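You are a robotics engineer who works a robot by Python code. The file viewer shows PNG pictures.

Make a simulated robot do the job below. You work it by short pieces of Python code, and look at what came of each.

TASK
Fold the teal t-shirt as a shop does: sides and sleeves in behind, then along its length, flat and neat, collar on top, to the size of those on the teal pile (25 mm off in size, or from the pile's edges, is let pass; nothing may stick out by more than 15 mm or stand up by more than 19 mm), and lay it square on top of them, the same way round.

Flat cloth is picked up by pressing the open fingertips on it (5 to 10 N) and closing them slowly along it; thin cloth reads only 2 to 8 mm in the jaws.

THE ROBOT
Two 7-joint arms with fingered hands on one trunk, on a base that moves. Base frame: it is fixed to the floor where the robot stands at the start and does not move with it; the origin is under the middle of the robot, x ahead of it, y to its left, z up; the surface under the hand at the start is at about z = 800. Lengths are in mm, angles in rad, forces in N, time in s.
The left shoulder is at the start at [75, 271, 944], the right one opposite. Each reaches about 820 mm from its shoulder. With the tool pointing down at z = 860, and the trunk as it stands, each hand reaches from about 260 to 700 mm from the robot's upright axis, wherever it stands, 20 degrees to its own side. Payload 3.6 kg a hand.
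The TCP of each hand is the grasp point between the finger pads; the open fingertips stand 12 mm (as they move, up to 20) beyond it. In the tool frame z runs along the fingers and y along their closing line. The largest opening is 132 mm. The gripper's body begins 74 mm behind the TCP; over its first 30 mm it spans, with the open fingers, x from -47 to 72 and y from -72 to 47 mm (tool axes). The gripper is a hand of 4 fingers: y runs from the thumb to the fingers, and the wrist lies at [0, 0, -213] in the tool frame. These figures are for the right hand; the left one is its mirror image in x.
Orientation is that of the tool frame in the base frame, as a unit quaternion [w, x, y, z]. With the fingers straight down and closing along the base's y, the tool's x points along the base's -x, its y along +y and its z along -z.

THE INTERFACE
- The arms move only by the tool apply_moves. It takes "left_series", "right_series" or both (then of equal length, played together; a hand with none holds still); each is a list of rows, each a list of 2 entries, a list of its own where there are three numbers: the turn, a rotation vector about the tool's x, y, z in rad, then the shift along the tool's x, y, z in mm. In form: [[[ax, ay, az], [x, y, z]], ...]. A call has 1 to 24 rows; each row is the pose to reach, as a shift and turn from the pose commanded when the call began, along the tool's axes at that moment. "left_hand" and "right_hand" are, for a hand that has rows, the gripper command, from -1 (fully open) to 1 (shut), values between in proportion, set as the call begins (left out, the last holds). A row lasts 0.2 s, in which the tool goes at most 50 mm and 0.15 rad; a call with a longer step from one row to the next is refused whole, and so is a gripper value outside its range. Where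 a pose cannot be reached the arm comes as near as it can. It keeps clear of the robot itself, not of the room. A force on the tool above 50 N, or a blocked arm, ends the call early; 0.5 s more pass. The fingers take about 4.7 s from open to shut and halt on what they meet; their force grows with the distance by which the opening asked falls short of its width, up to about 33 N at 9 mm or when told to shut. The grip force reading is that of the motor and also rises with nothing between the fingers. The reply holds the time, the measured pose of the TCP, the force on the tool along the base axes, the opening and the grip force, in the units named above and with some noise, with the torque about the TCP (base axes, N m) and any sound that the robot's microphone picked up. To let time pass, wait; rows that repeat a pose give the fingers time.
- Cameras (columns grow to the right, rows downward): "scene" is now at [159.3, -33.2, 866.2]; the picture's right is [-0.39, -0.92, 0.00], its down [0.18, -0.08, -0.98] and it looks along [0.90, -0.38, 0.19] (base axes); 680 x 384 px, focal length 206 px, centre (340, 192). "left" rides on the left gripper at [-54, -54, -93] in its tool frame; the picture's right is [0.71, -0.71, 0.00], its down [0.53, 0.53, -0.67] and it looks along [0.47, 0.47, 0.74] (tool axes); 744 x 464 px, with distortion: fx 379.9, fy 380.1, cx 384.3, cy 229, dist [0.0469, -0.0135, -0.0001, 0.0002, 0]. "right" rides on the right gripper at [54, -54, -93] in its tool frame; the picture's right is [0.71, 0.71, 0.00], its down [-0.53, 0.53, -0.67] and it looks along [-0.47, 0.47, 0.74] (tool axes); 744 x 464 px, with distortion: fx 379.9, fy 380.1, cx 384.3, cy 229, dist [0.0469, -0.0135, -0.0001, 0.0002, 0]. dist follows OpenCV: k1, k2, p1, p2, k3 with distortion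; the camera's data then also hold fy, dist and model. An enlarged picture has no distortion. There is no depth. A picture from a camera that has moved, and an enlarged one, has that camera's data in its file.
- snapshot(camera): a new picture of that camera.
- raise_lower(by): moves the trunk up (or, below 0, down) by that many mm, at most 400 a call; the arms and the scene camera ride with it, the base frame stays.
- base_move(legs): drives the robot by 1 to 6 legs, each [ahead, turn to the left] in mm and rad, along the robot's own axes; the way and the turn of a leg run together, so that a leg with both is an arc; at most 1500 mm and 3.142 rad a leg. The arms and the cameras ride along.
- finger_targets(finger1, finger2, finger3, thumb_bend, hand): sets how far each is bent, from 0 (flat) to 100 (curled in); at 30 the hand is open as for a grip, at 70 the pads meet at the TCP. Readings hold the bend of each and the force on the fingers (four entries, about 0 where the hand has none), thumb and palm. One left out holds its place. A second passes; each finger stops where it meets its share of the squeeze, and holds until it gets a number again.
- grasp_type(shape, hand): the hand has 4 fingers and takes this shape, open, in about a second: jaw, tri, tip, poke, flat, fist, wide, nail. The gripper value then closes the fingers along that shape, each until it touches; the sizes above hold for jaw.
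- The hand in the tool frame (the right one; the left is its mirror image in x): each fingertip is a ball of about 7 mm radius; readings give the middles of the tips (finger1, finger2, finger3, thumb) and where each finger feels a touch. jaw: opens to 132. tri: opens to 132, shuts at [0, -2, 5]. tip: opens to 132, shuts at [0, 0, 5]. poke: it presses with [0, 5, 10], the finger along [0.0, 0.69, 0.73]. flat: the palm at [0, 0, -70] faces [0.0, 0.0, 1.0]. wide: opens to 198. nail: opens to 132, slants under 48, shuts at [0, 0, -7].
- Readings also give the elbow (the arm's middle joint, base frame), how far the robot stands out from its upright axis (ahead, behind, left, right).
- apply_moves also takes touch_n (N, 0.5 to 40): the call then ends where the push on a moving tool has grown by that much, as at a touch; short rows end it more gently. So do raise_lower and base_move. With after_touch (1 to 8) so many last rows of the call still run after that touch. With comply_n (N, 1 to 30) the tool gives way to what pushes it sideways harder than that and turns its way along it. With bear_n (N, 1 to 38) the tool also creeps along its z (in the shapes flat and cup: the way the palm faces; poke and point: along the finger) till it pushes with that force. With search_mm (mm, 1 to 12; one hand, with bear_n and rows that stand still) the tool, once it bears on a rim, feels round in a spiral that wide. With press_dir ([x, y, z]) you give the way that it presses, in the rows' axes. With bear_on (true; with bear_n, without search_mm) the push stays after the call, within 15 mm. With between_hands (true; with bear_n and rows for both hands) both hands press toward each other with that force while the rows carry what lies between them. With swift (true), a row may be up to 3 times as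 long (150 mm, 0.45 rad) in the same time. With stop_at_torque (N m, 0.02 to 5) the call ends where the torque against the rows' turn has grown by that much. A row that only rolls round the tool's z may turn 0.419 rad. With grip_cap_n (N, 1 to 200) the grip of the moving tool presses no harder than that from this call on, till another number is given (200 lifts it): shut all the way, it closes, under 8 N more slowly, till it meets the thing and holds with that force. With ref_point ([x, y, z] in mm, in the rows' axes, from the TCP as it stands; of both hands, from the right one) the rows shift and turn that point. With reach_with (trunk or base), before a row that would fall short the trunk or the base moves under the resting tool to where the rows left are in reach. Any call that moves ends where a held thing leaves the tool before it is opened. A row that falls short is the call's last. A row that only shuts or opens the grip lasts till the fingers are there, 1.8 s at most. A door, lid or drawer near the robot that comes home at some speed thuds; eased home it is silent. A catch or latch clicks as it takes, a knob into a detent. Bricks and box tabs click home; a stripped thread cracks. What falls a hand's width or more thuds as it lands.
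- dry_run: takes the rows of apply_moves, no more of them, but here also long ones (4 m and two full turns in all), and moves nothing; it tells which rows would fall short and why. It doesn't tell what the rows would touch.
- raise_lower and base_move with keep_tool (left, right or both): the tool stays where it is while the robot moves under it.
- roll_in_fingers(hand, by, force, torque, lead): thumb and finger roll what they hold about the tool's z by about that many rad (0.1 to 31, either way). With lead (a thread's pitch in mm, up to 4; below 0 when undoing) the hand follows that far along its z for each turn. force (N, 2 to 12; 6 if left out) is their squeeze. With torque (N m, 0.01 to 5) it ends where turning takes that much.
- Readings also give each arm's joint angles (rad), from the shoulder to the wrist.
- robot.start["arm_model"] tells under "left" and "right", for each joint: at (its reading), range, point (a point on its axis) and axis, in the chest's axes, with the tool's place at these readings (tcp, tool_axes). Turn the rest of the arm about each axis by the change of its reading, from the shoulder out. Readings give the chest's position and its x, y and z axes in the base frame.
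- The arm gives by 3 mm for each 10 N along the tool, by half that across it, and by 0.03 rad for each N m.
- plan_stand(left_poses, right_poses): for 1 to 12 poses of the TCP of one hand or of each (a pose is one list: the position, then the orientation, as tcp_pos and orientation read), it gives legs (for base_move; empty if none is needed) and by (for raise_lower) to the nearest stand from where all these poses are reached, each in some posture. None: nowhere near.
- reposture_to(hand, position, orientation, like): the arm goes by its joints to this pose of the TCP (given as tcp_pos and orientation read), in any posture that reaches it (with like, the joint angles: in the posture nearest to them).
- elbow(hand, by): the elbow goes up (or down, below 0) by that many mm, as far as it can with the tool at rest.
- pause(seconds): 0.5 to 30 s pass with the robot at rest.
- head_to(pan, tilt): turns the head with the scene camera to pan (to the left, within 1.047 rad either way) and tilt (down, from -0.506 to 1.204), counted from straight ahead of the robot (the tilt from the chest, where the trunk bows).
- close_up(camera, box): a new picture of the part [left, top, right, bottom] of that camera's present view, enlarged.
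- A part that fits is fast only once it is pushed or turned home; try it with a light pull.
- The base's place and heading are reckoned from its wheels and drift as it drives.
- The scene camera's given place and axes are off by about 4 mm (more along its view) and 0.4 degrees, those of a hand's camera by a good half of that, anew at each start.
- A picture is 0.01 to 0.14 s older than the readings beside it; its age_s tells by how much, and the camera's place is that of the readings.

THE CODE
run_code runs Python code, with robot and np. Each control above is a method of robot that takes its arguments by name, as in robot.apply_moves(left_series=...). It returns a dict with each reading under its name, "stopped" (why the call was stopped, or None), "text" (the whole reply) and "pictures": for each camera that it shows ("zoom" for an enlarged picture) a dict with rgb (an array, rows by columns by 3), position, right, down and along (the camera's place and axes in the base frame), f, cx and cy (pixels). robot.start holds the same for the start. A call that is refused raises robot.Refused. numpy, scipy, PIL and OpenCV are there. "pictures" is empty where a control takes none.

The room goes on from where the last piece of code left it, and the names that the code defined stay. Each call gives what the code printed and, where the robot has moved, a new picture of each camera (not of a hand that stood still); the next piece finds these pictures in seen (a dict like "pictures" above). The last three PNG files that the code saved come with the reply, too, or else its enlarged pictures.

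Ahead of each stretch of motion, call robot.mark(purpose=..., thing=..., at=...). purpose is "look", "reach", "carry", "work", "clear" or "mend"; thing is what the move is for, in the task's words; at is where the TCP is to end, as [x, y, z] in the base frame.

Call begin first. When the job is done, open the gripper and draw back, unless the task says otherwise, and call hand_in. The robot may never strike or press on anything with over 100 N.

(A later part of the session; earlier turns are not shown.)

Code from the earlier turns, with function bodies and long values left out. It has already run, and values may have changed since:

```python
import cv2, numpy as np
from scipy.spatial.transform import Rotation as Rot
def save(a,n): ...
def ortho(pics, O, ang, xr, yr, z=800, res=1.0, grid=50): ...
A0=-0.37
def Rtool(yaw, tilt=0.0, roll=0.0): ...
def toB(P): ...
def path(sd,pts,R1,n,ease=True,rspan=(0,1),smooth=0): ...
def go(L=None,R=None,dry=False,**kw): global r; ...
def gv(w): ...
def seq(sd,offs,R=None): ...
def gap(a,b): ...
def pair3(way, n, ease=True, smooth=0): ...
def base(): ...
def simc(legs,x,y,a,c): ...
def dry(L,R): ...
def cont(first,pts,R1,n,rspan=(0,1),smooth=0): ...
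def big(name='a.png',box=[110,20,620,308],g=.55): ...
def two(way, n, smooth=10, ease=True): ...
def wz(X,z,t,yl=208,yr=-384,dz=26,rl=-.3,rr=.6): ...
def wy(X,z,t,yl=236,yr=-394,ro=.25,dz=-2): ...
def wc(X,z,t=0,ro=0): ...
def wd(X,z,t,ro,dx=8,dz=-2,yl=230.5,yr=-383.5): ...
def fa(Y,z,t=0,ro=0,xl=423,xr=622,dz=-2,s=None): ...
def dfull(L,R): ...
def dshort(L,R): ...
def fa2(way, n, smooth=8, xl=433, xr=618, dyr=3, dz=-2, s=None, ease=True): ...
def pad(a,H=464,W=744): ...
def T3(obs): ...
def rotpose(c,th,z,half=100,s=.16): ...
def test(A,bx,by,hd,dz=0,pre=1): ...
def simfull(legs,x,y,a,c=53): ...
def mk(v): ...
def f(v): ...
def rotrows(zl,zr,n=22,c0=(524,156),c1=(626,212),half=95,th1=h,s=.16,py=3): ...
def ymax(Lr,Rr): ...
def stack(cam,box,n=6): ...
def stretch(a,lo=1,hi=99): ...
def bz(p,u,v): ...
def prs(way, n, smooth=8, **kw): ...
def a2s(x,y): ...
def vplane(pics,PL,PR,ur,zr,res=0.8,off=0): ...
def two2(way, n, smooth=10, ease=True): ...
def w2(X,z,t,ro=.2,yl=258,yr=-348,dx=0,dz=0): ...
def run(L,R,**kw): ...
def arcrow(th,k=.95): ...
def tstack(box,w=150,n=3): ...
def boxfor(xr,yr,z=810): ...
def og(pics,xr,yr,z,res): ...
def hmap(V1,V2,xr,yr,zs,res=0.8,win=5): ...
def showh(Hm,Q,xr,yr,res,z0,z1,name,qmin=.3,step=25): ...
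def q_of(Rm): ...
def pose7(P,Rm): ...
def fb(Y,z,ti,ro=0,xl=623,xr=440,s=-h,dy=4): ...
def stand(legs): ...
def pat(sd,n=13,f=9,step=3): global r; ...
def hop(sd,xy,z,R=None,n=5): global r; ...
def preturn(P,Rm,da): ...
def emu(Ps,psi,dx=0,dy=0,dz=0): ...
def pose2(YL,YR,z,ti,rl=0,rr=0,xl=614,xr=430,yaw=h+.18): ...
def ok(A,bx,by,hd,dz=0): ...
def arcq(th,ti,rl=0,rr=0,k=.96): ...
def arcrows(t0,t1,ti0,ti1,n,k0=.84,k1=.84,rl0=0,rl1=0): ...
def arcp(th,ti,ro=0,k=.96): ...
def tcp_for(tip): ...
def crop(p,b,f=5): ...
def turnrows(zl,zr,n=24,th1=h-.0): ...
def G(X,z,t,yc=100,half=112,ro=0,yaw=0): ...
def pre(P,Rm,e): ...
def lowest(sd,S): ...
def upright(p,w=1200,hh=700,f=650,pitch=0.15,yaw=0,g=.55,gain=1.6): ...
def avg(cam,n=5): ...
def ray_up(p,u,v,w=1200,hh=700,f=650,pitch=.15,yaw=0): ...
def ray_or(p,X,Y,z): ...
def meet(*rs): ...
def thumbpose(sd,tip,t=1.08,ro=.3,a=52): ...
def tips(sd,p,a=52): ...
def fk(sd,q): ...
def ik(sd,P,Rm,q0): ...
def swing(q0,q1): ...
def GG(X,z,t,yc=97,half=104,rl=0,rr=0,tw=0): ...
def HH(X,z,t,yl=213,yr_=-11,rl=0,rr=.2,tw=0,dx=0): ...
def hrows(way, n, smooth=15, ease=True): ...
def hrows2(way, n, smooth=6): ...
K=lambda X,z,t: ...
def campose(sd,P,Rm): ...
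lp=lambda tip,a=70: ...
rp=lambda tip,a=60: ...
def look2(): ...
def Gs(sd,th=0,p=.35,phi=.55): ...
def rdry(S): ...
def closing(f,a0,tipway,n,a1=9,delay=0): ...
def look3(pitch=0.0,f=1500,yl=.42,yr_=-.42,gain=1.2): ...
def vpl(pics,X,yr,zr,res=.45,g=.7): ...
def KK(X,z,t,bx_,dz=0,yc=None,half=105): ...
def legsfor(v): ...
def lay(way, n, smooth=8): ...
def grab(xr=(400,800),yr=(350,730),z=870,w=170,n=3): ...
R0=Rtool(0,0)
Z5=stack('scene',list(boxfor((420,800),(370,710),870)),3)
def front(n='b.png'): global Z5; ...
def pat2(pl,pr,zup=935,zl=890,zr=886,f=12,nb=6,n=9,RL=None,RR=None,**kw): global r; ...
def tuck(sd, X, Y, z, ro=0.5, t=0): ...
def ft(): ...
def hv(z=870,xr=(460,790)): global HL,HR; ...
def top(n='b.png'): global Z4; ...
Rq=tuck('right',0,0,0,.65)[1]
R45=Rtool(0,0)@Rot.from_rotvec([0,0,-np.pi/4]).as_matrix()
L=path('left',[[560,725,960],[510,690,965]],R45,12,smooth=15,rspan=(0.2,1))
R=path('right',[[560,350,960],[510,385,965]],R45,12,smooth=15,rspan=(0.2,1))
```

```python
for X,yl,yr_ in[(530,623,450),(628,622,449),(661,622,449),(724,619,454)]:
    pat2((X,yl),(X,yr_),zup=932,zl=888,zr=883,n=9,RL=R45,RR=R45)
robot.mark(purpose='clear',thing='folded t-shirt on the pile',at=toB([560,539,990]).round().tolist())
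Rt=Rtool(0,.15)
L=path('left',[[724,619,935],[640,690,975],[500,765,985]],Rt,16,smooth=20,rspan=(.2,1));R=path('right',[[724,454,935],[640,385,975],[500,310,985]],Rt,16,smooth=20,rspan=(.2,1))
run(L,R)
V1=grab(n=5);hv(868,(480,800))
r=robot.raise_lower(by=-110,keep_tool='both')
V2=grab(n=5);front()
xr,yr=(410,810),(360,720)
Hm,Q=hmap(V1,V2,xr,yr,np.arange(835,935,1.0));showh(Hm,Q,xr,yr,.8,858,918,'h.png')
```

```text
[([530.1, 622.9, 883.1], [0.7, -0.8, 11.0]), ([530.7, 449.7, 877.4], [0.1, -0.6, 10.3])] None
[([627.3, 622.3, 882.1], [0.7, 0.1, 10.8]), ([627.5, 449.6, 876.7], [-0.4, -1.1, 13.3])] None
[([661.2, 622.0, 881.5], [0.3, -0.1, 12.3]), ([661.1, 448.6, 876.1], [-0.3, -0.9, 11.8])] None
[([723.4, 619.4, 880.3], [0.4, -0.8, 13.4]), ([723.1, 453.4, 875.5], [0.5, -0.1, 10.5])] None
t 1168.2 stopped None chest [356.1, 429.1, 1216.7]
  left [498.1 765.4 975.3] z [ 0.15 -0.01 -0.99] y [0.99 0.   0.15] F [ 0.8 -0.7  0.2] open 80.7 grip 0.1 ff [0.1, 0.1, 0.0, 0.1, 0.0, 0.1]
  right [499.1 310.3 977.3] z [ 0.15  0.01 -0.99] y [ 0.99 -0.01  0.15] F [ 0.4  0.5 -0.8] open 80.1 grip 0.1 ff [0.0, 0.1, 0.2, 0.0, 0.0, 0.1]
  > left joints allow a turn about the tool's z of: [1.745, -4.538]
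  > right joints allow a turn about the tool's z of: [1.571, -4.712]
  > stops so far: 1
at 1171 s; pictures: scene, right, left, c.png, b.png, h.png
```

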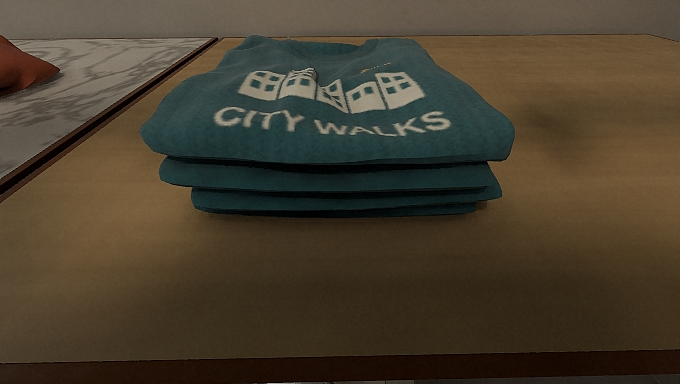

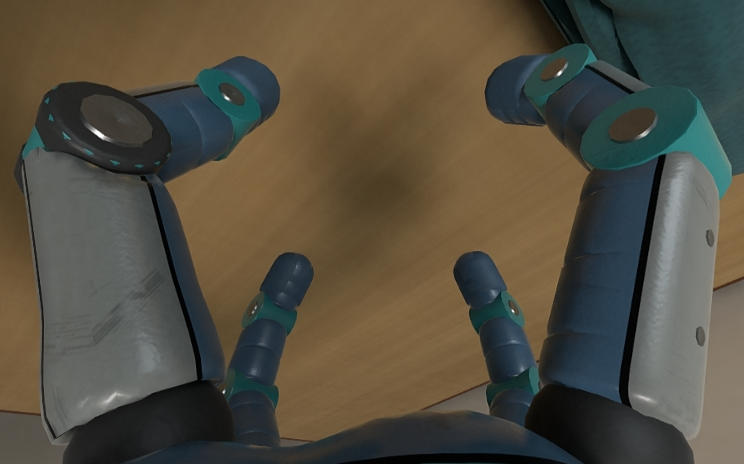

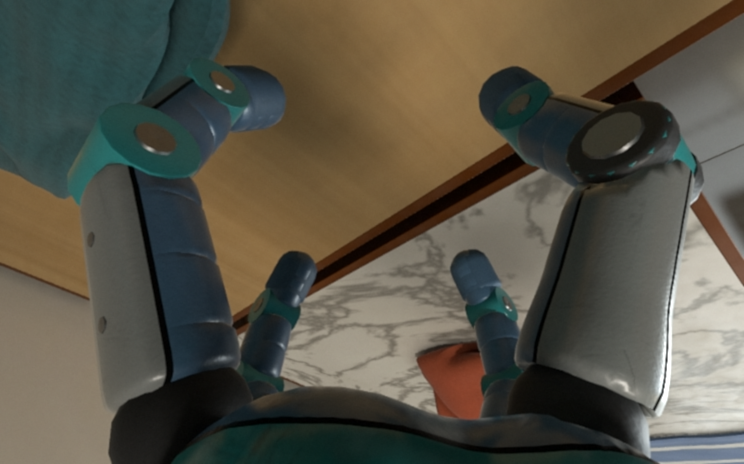

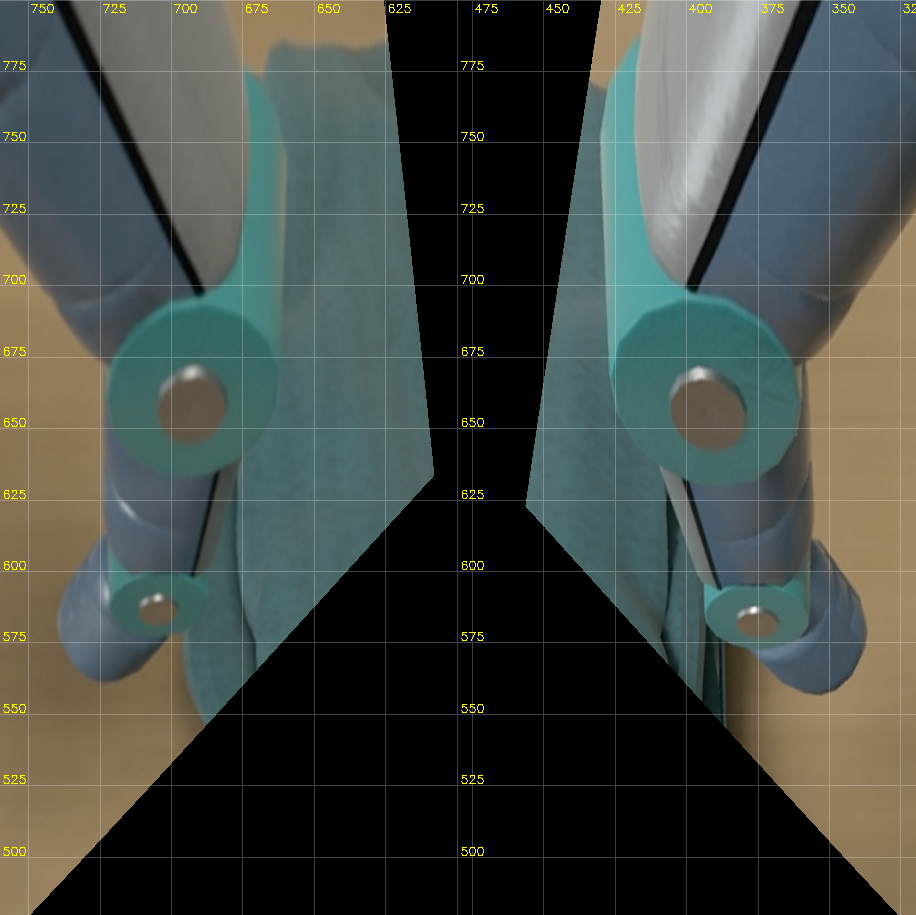

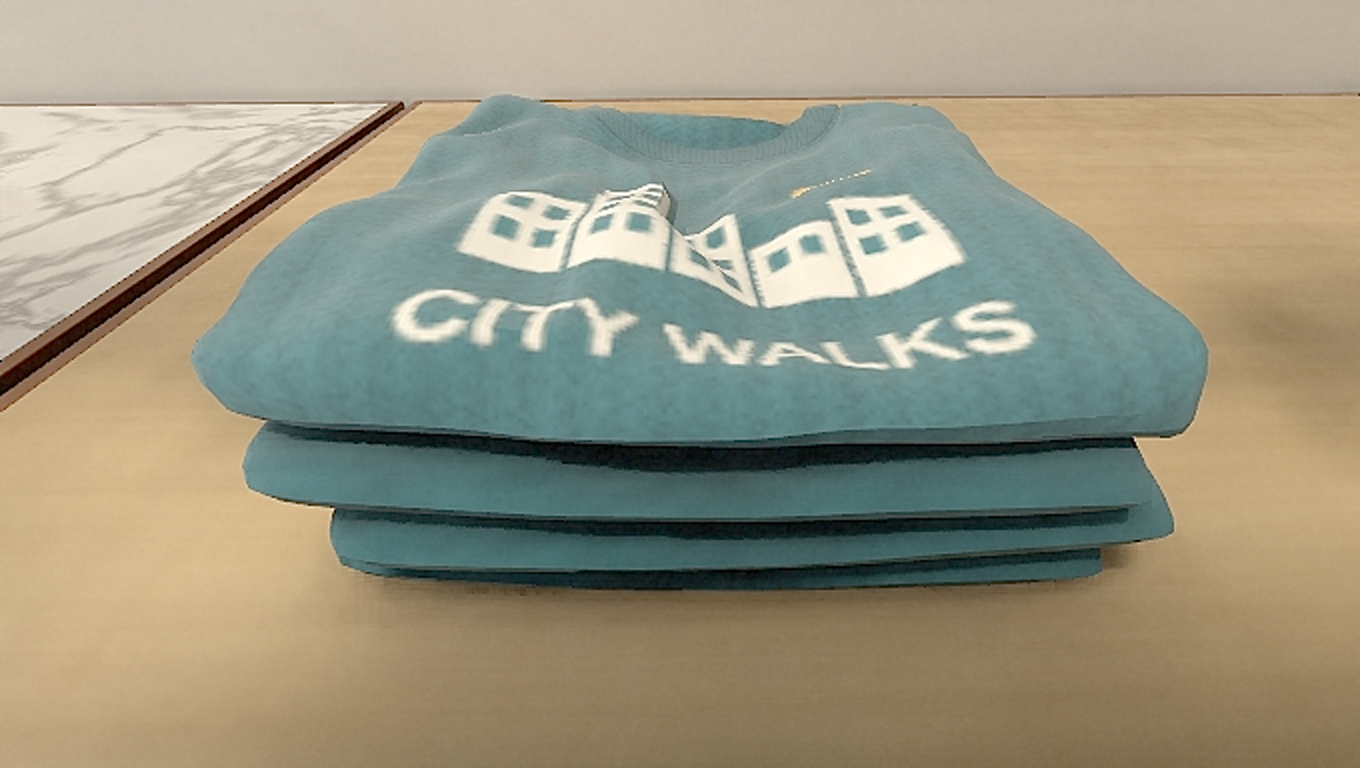

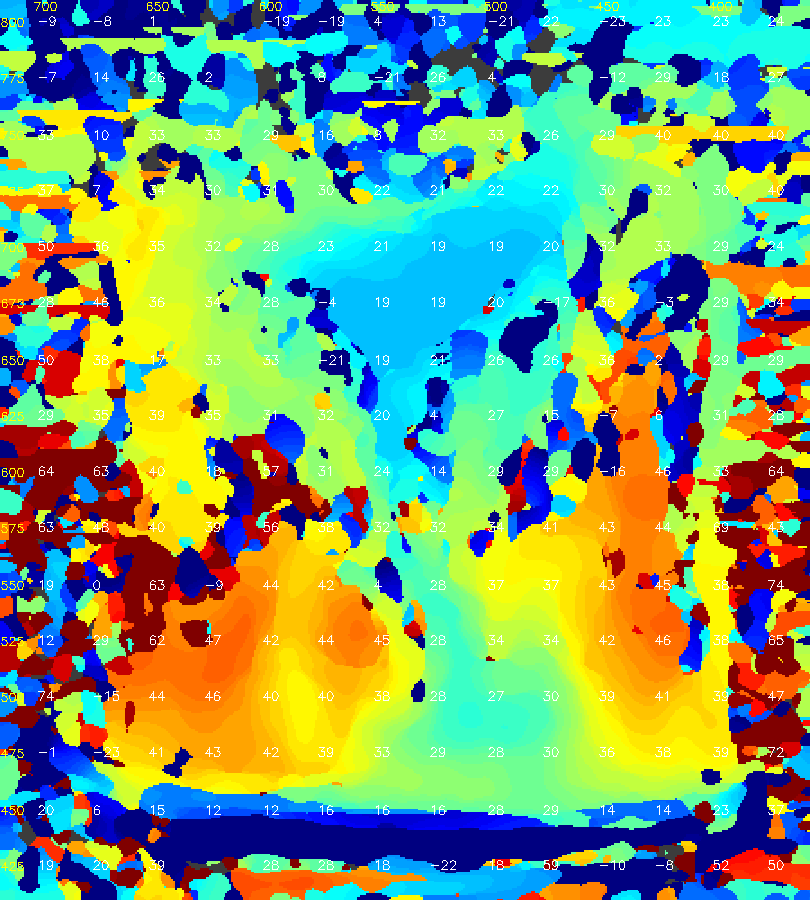

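```python
robot.mark(purpose='reach',thing='left side crease of the folded t-shirt',at=toB([590,715,877]).round().tolist())
Zb=Z5
r=robot.grasp_type(shape='tip',hand='left')
a=tuck('left',592,716,876,.65)
print(dshort([a,tuck('left',592,648,871,.65)],[(np.array([560,437,940.]),R0),(np.array([560,437,878.]),R0)]))
L=path('left',[[585,750,920],a[0]],a[1],14,smooth=20,rspan=(0,.75));R=path('right',[[540,420,950],[548,436,930],[548,436,886]],R0,14,smooth=10)
run(L,R,left_hand=gv(70),right_hand=gv(26));ft()
go(None,seq('right',[[0,0,0]]*24),bear_n=18)
hv(870);front()
```

```text
every row is in reach
t 1174.7 stopped None chest [362.7, 426.6, 1106.8]
  left [592.  720.  879.7] z [ 0.  -0.6 -0.8] y [ 1.  0. -0.] F [-0.2 -1.1  0. ] open 70.1 grip 0.0 ff [0.0, 0.0, 0.0, 0.0, 0.1, 0.0]
  right [547.8 436.  886.6] z [-0.  0. -1.] y [ 1. -0. -0.] F [0.4 0.1 1.6] open 25.9 grip 0.0 ff [0.0, 0.0, 0.0, 0.0, 0.0, 0.0]
  > left joints allow a turn about the tool's z of: [0.524, -6.283]
  > right joints allow a turn about the tool's z of: [1.396, -4.538]
  > stops so far: 1
left [[593.0, 649.0, 943.0], [634.0, 717.0, 875.0], [592.0, 801.0, 829.0], [551.0, 717.0, 875.0]]
right [[548.0, 455.0, 882.0], [568.0, 436.0, 881.0], [549.0, 416.0, 882.0], [529.0, 436.0, 882.0]]
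t 1179.8 stopped None chest [361.2, 427.0, 1106.6]
  left [591.3 720.2 880.5] z [ 0.  -0.6 -0.8] y [ 1.    0.01 -0.  ] F [-0.  -1.1  0. ] open 70.1 grip 0.1 ff [0.1, 0.1, 0.1, 0.1, 0.0, 0.0]
  right [548.6 436.5 876.8] z [ 0.  0. -1.] y [ 1. -0.  0.] F [-1.7 -2.5 18.6] open 26.9 grip 0.0 ff [0.1, 0.1, 0.0, 0.0, 0.1, 0.1]
  > right joints allow a turn about the tool's z of: [1.396, -4.538]
  > stops so far: 1
at 1180 s; pictures: scene, right, left, c.png, b.png
```

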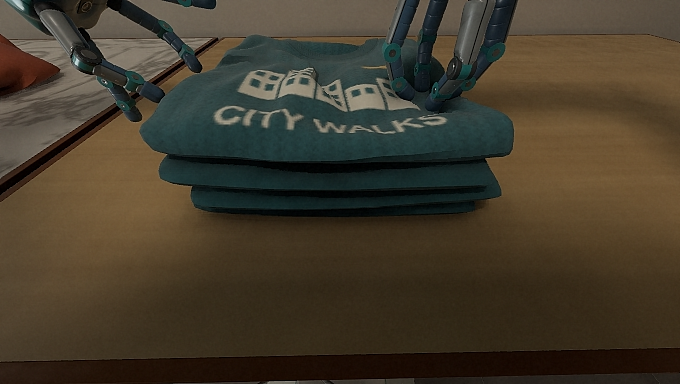

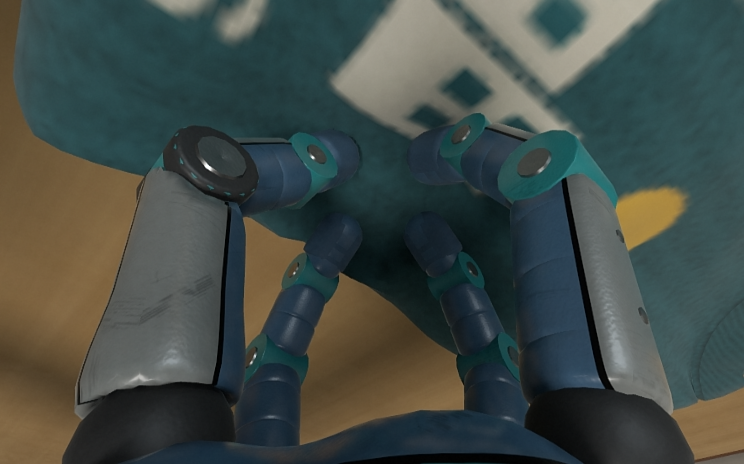

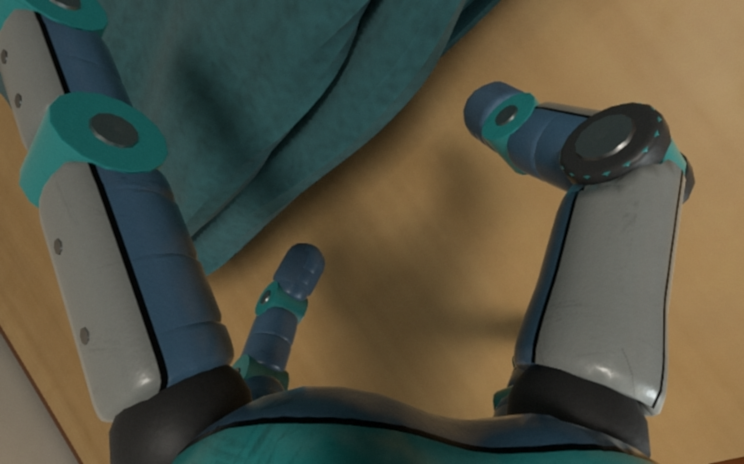

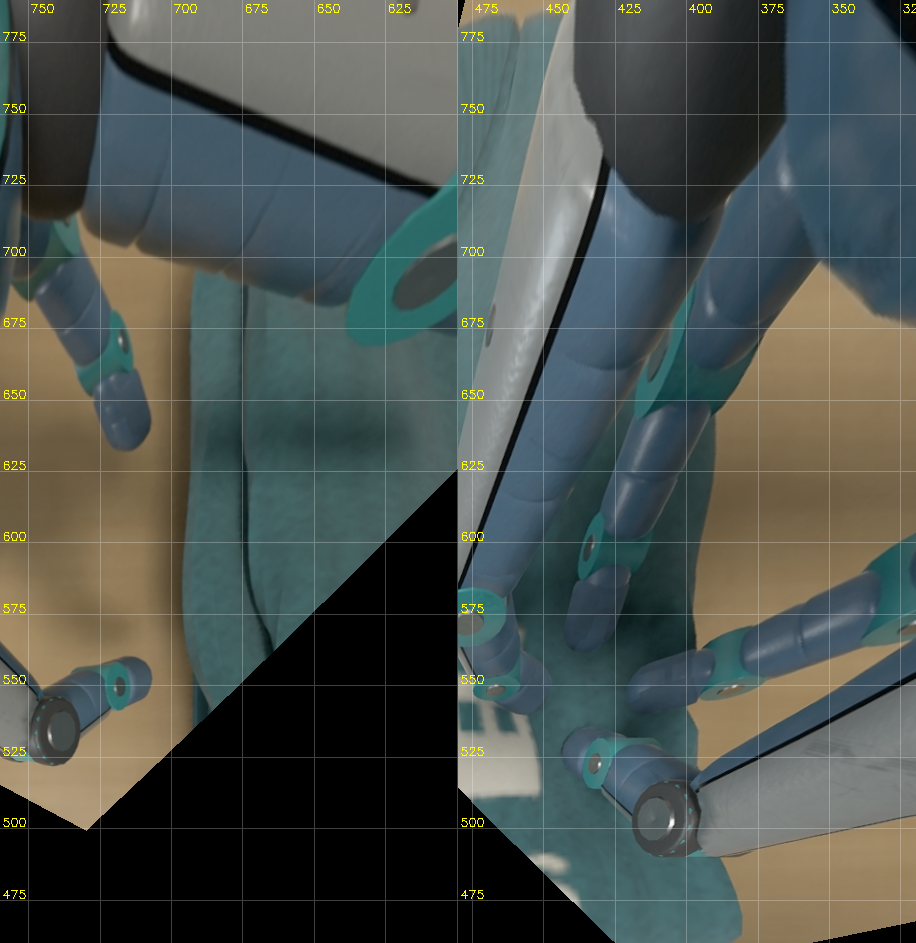

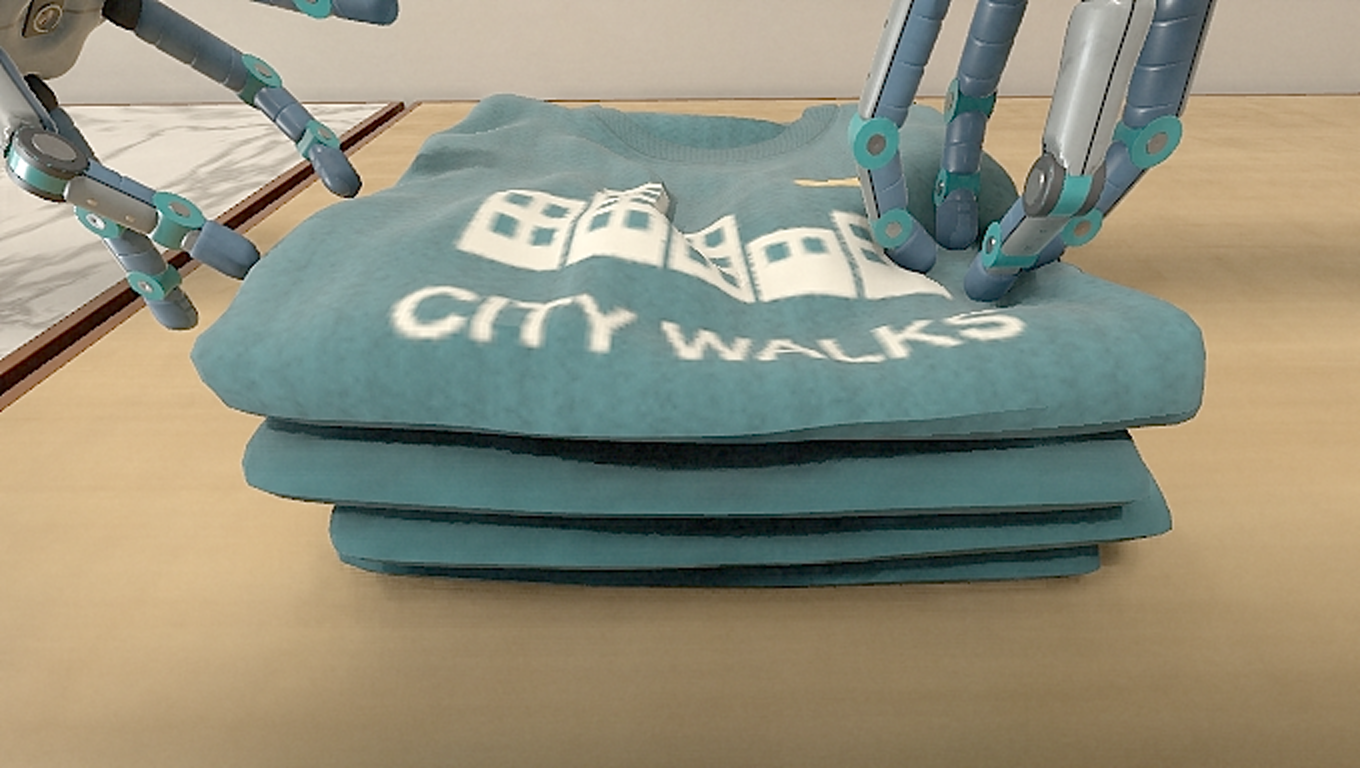

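```python
robot.mark(purpose='work',thing='tuck the left side of the folded t-shirt in',at=toB([612,648,877]).round().tolist())
L=path('left',[tuck('left',612,704,879,.65)[0],tuck('left',612,682,876,.65)[0],tuck('left',612,668,872,.65)[0],tuck('left',612,644,872,.65)[0]],None,16,smooth=3)
run(L,None);ft();hv(870);front()
```

```text
t 1183.5 stopped None chest [361.1, 427.3, 1108.1]
  left [611.7 647.5 876.4] z [ 0.  -0.6 -0.8] y [ 1.  0. -0.] F [-0.   1.5  2.8] open 69.3 grip 0.0 ff [0.0, 0.1, 0.0, 0.1, 0.1, 0.0]
  right [548.7 436.8 877.1] z [ 0.01  0.   -1.  ] y [ 1.   -0.    0.01] F [-1.5 -2.3 18.4] open 26.2 grip 0.0 ff [0.0, 0.1, 0.0, 0.0, 0.0, 0.0]
  > left joints allow a turn about the tool's z of: [0.698, -6.283]
  > stops so far: 1
left [[613.0, 576.0, 940.0], [653.0, 645.0, 872.0], [611.0, 729.0, 826.0], [569.0, 644.0, 872.0]]
right [[548.0, 457.0, 871.0], [568.0, 436.0, 873.0], [549.0, 416.0, 871.0], [529.0, 437.0, 872.0]]
at 1185 s; pictures: scene, left, c.png, b.png
```

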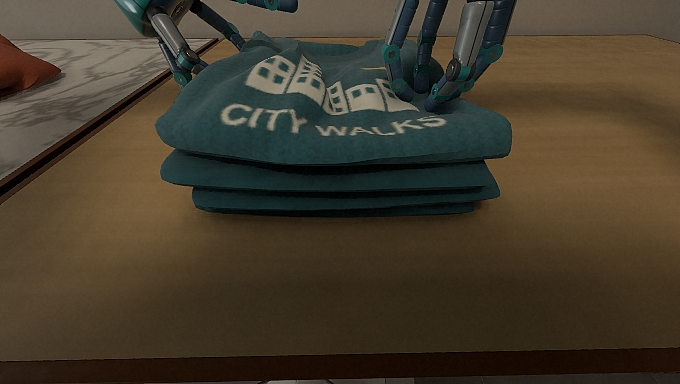

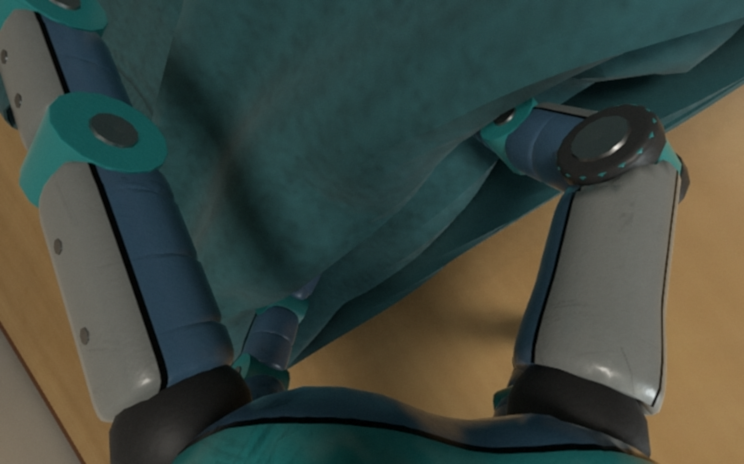

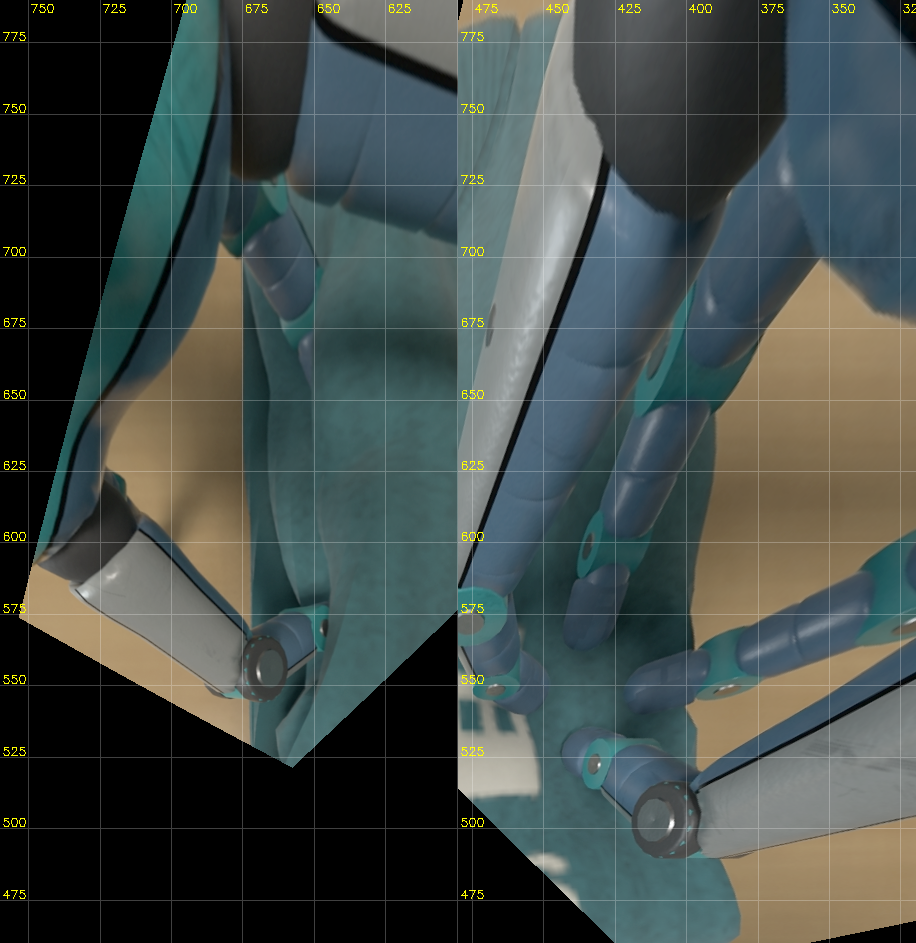

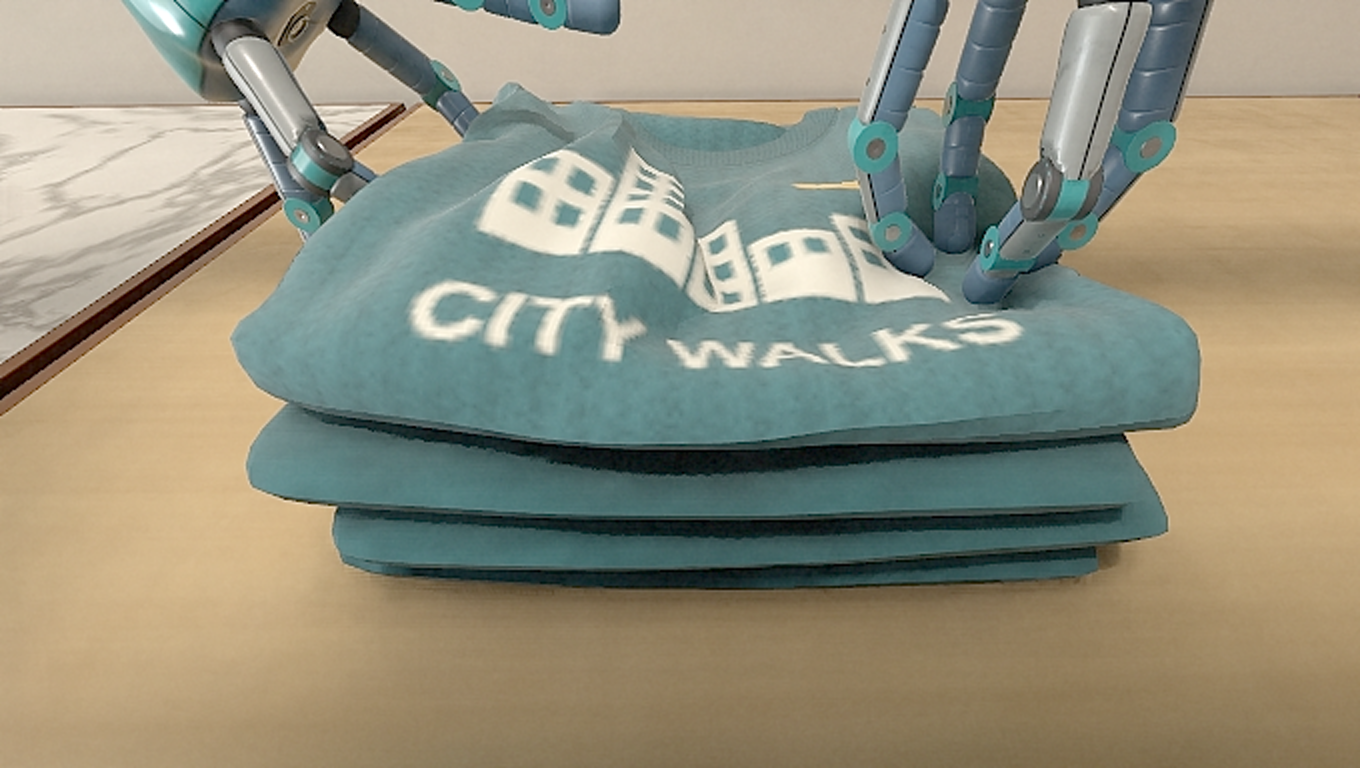

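```python
L=path('left',[tuck('left',612,645,882,.65)[0],tuck('left',612,680,889,.65)[0],tuck('left',595,720,889,.65)[0]],None,14,smooth=2)
run(L,None)
R=path('right',[[548,436,915],[600,400,965]],None,8,smooth=8);run(None,R)
ft();hv(870);front()
```

```text
t 1192.0 stopped None chest [361.5, 427.1, 1107.6]
  left [595.7 722.8 891.8] z [ 0.  -0.6 -0.8] y [ 1.    0.01 -0.  ] F [-0.1 -1.2  0. ] open 69.1 grip 0.0 ff [0.0, 0.1, 0.0, 0.1, 0.0, 0.1]
  right [548.7 436.7 877. ] z [ 0.01  0.   -1.  ] y [ 1.   -0.    0.01] F [-0.3 -0.3 17.4] open 27.1 grip 0.1 ff [0.0, 0.0, 0.1, 0.0, 0.0, 0.1]
  > left joints allow a turn about the tool's z of: [0.524, -6.283]
  > stops so far: 1
t 1194.2 stopped None chest [362.7, 426.4, 1107.6]
  left [596.5 722.5 891.5] z [ 0.  -0.6 -0.8] y [ 1.    0.01 -0.  ] F [-0.2 -1.1 -0.1] open 69.1 grip 0.1 ff [0.0, 0.0, 0.0, 0.0, 0.0, 0.0]
  right [601.1 399.6 956.5] z [-0.  0. -1.] y [ 1.   -0.01 -0.  ] F [ 0.4  0.1 -0.6] open 25.9 grip 0.1 ff [0.0, 0.0, 0.0, 0.1, 0.0, 0.0]
  > right joints allow a turn about the tool's z of: [1.571, -4.363]
  > stops so far: 1
left [[597.0, 651.0, 955.0], [638.0, 720.0, 887.0], [596.0, 804.0, 841.0], [556.0, 720.0, 888.0]]
right [[600.0, 420.0, 951.0], [620.0, 399.0, 952.0], [601.0, 380.0, 951.0], [581.0, 400.0, 951.0]]
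at 1194 s; pictures: scene, right, left, c.png, b.png
```

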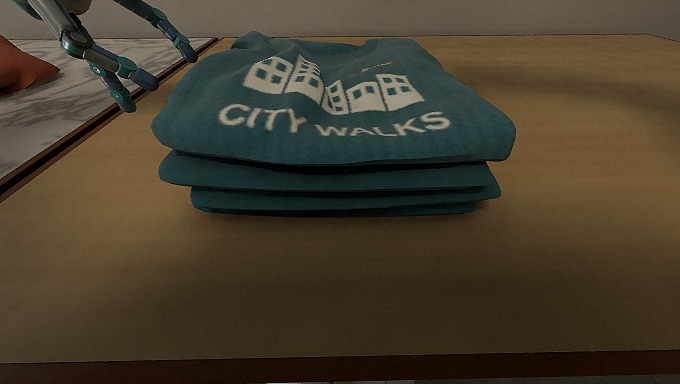

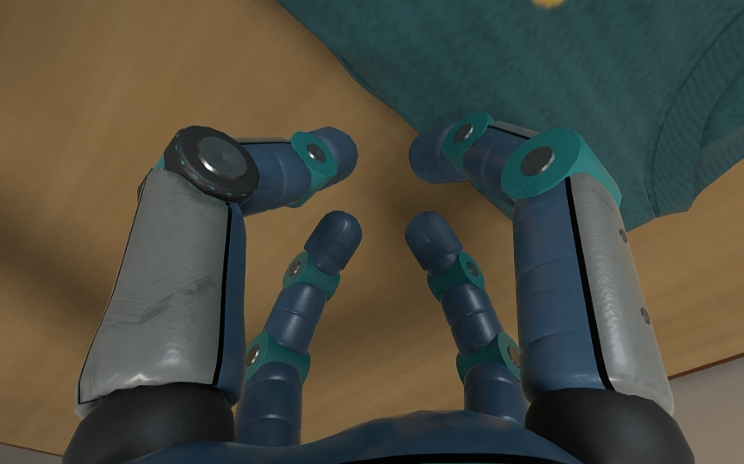

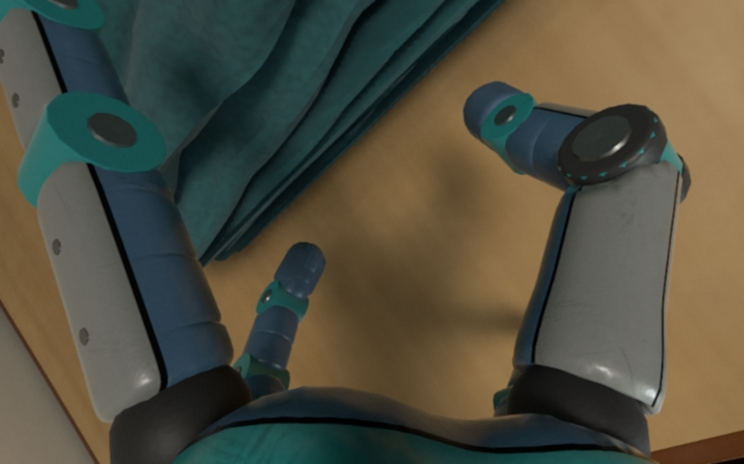

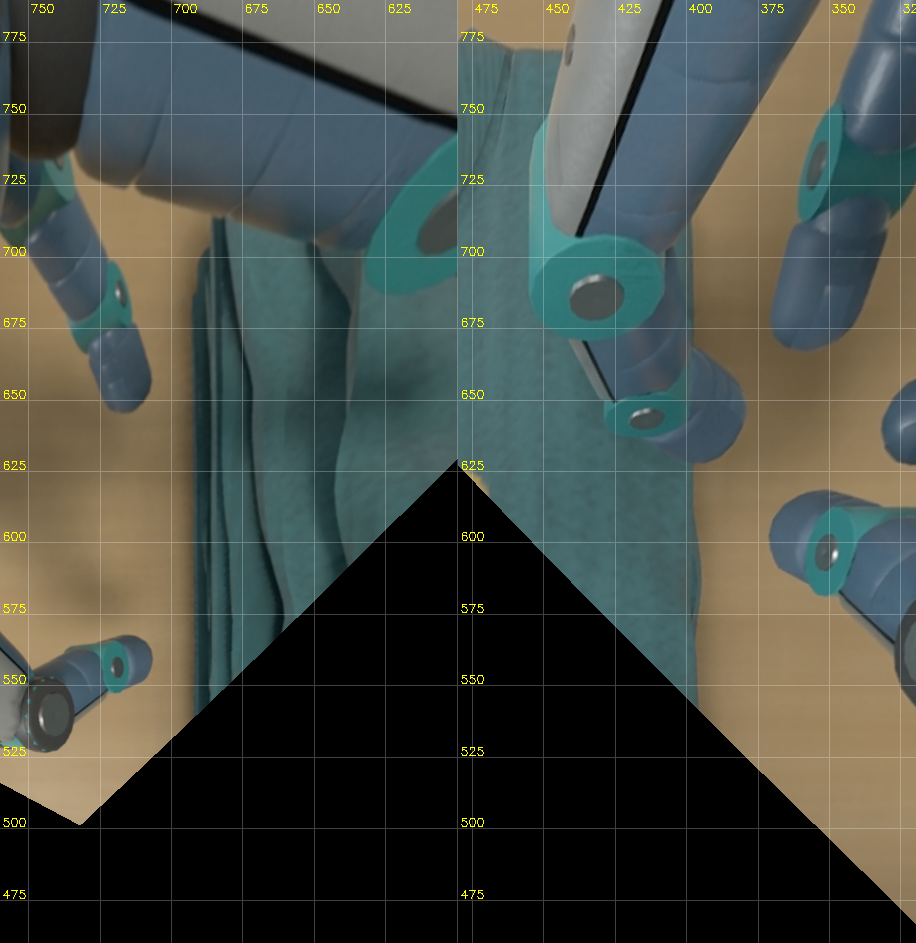

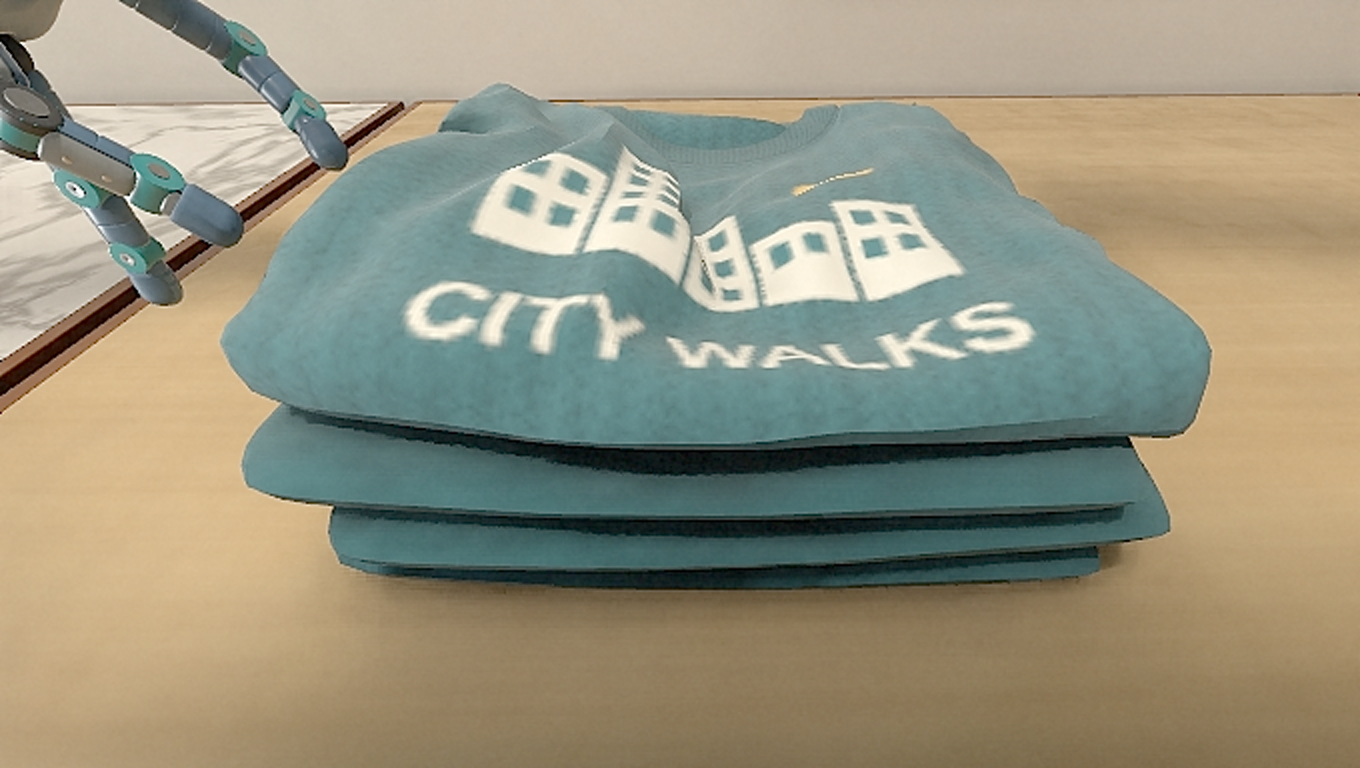

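```python
V2=grab(n=4)
robot.mark(purpose='look',thing='height of the folded t-shirt',at=toB([600,560,920]).round().tolist())
r=robot.raise_lower(by=110,keep_tool='both')
V1=grab(n=4)
Hm,Q=hmap(V1,V2,xr,yr,np.arange(835,935,1.0));showh(Hm,Q,xr,yr,.8,858,918,'h.png')
save(ortho(V1,(0,0),A0,(400,810),(360,720),895,0.42,25)[0],'a.png')
```

```text
at 1196 s; pictures: scene, h.png, a.png
```

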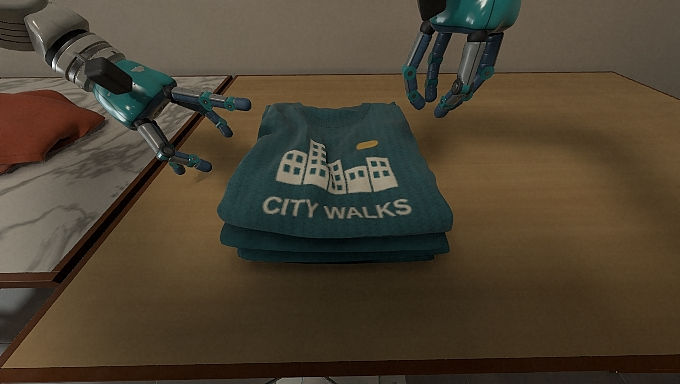

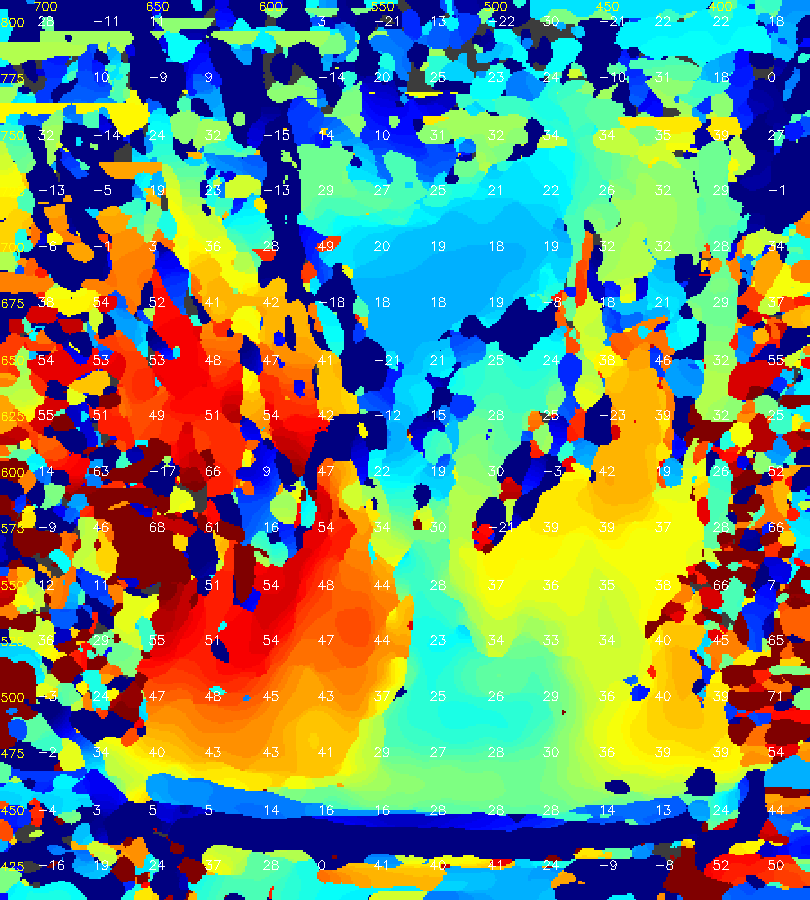

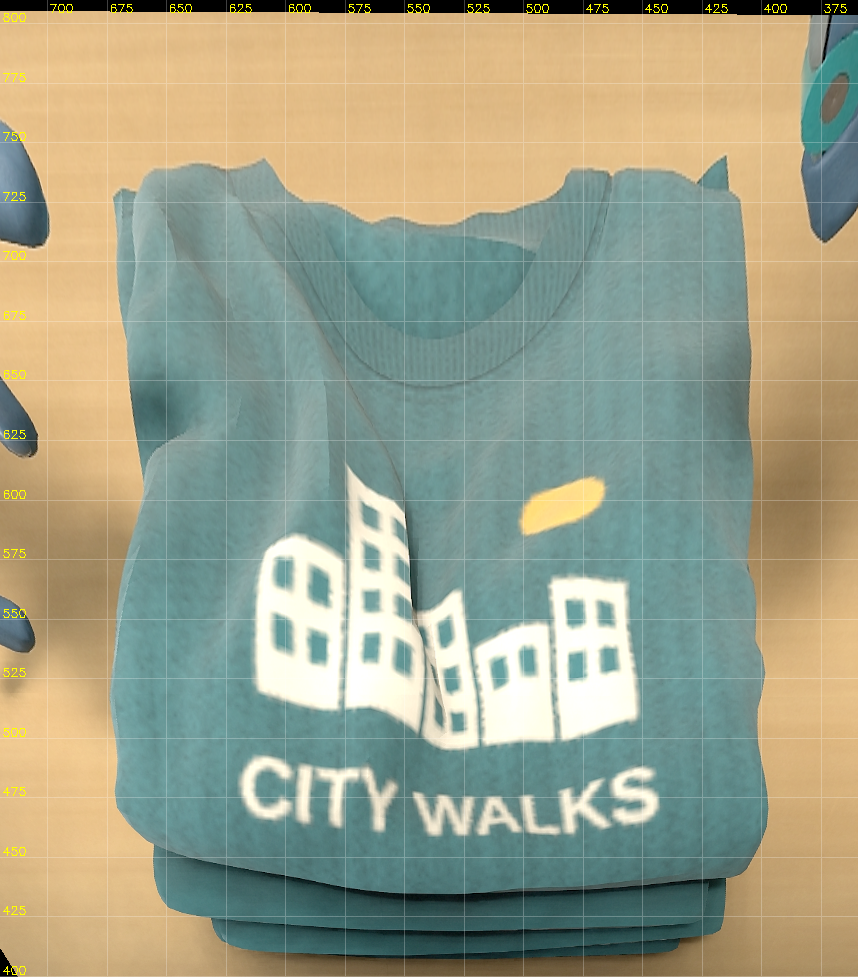

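```python
robot.mark(purpose='work',thing='smooth the top of the folded t-shirt',at=toB([595,640,898]).round().tolist())
L=path('left',[[596,722,935],[596,680,965]],R0,9,smooth=10,rspan=(0.1,1))
R=path('right',[[612,436,935],[612,436,888]],R0,9,smooth=10)
run(L,R)
go(None,seq('right',[[0,0,0]]*5),bear_n=16)
r=robot.grasp_type(shape='jaw',hand='left')
L=path('left',[[592,612,950],[592,606,915],[592,610,899],[592,640,897]],R0,20,smooth=5)
run(L,None,left_hand=gv(62));ft();top()
HL=avg('left',3);save(ortho([HL],(0,0),A0,(460,790),(560,760),885,0.35,25)[0],'c.png')
```

```text
t 1199.1 stopped None chest [356.2, 428.9, 1216.8]
  left [594.8 679.5 966.3] z [-0. -0. -1.] y [ 1.  0. -0.] F [ 0.6 -0.8  0.2] open 69.1 grip 0.0 ff [0.1, 0.0, 0.0, 0.0, 0.0, 0.1]
  right [611.7 435.9 889.7] z [ 0. -0. -1.] y [ 1. -0.  0.] F [0.4 0.3 0.1] open 25.9 grip 0.1 ff [0.1, 0.0, 0.1, 0.0, 0.0, 0.0]
  > left joints allow a turn about the tool's z of: [1.047, -5.411]
  > right joints allow a turn about the tool's z of: [1.745, -4.189]
  > stops so far: 1
t 1200.3 stopped None chest [355.0, 429.4, 1216.8]
  left [594.5 679.8 966.7] z [ 0. -0. -1.] y [1. 0. 0.] F [ 0.7 -0.9  0.4] open 69.1 grip 0.1 ff [0.0, 0.0, 0.0, 0.1, 0.1, 0.0]
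  right [612.3 436.9 877.7] z [ 0.01  0.01 -1.  ] y [1.   0.   0.01] F [-0.5 -0.2 14.2] open 25.9 grip 0.0 ff [0.0, 0.0, 0.1, 0.0, 0.0, 0.1]
  > right joints allow a turn about the tool's z of: [1.745, -4.189]
  > stops so far: 1
t 1206.6 stopped None chest [354.7, 429.4, 1217.3]
  left [593.  640.3 896.8] z [-0. -0. -1.] y [ 1.   -0.01 -0.  ] F [ 0.3 -1.7  0.8] open 61.7 grip 0.0 ff [0.0, 0.0, 0.1, 0.1, 0.0, 0.1]
  right [612.3 436.9 878.2] z [ 0.01  0.01 -1.  ] y [1.   0.   0.01] F [-0.8 -0.4 14.4] open 24.8 grip 0.1 ff [0.0, 0.0, 0.0, 0.1, 0.1, 0.0]
  > left joints allow a turn about the tool's z of: [1.222, -5.236]
  > stops so far: 1
left [[593.0, 602.0, 892.0], [631.0, 640.0, 891.0], [593.0, 678.0, 892.0], [554.0, 641.0, 892.0]]
right [[612.0, 457.0, 873.0], [632.0, 437.0, 873.0], [611.0, 418.0, 873.0], [592.0, 437.0, 872.0]]
at 1207 s; pictures: scene, right, left, b.png, c.png
```

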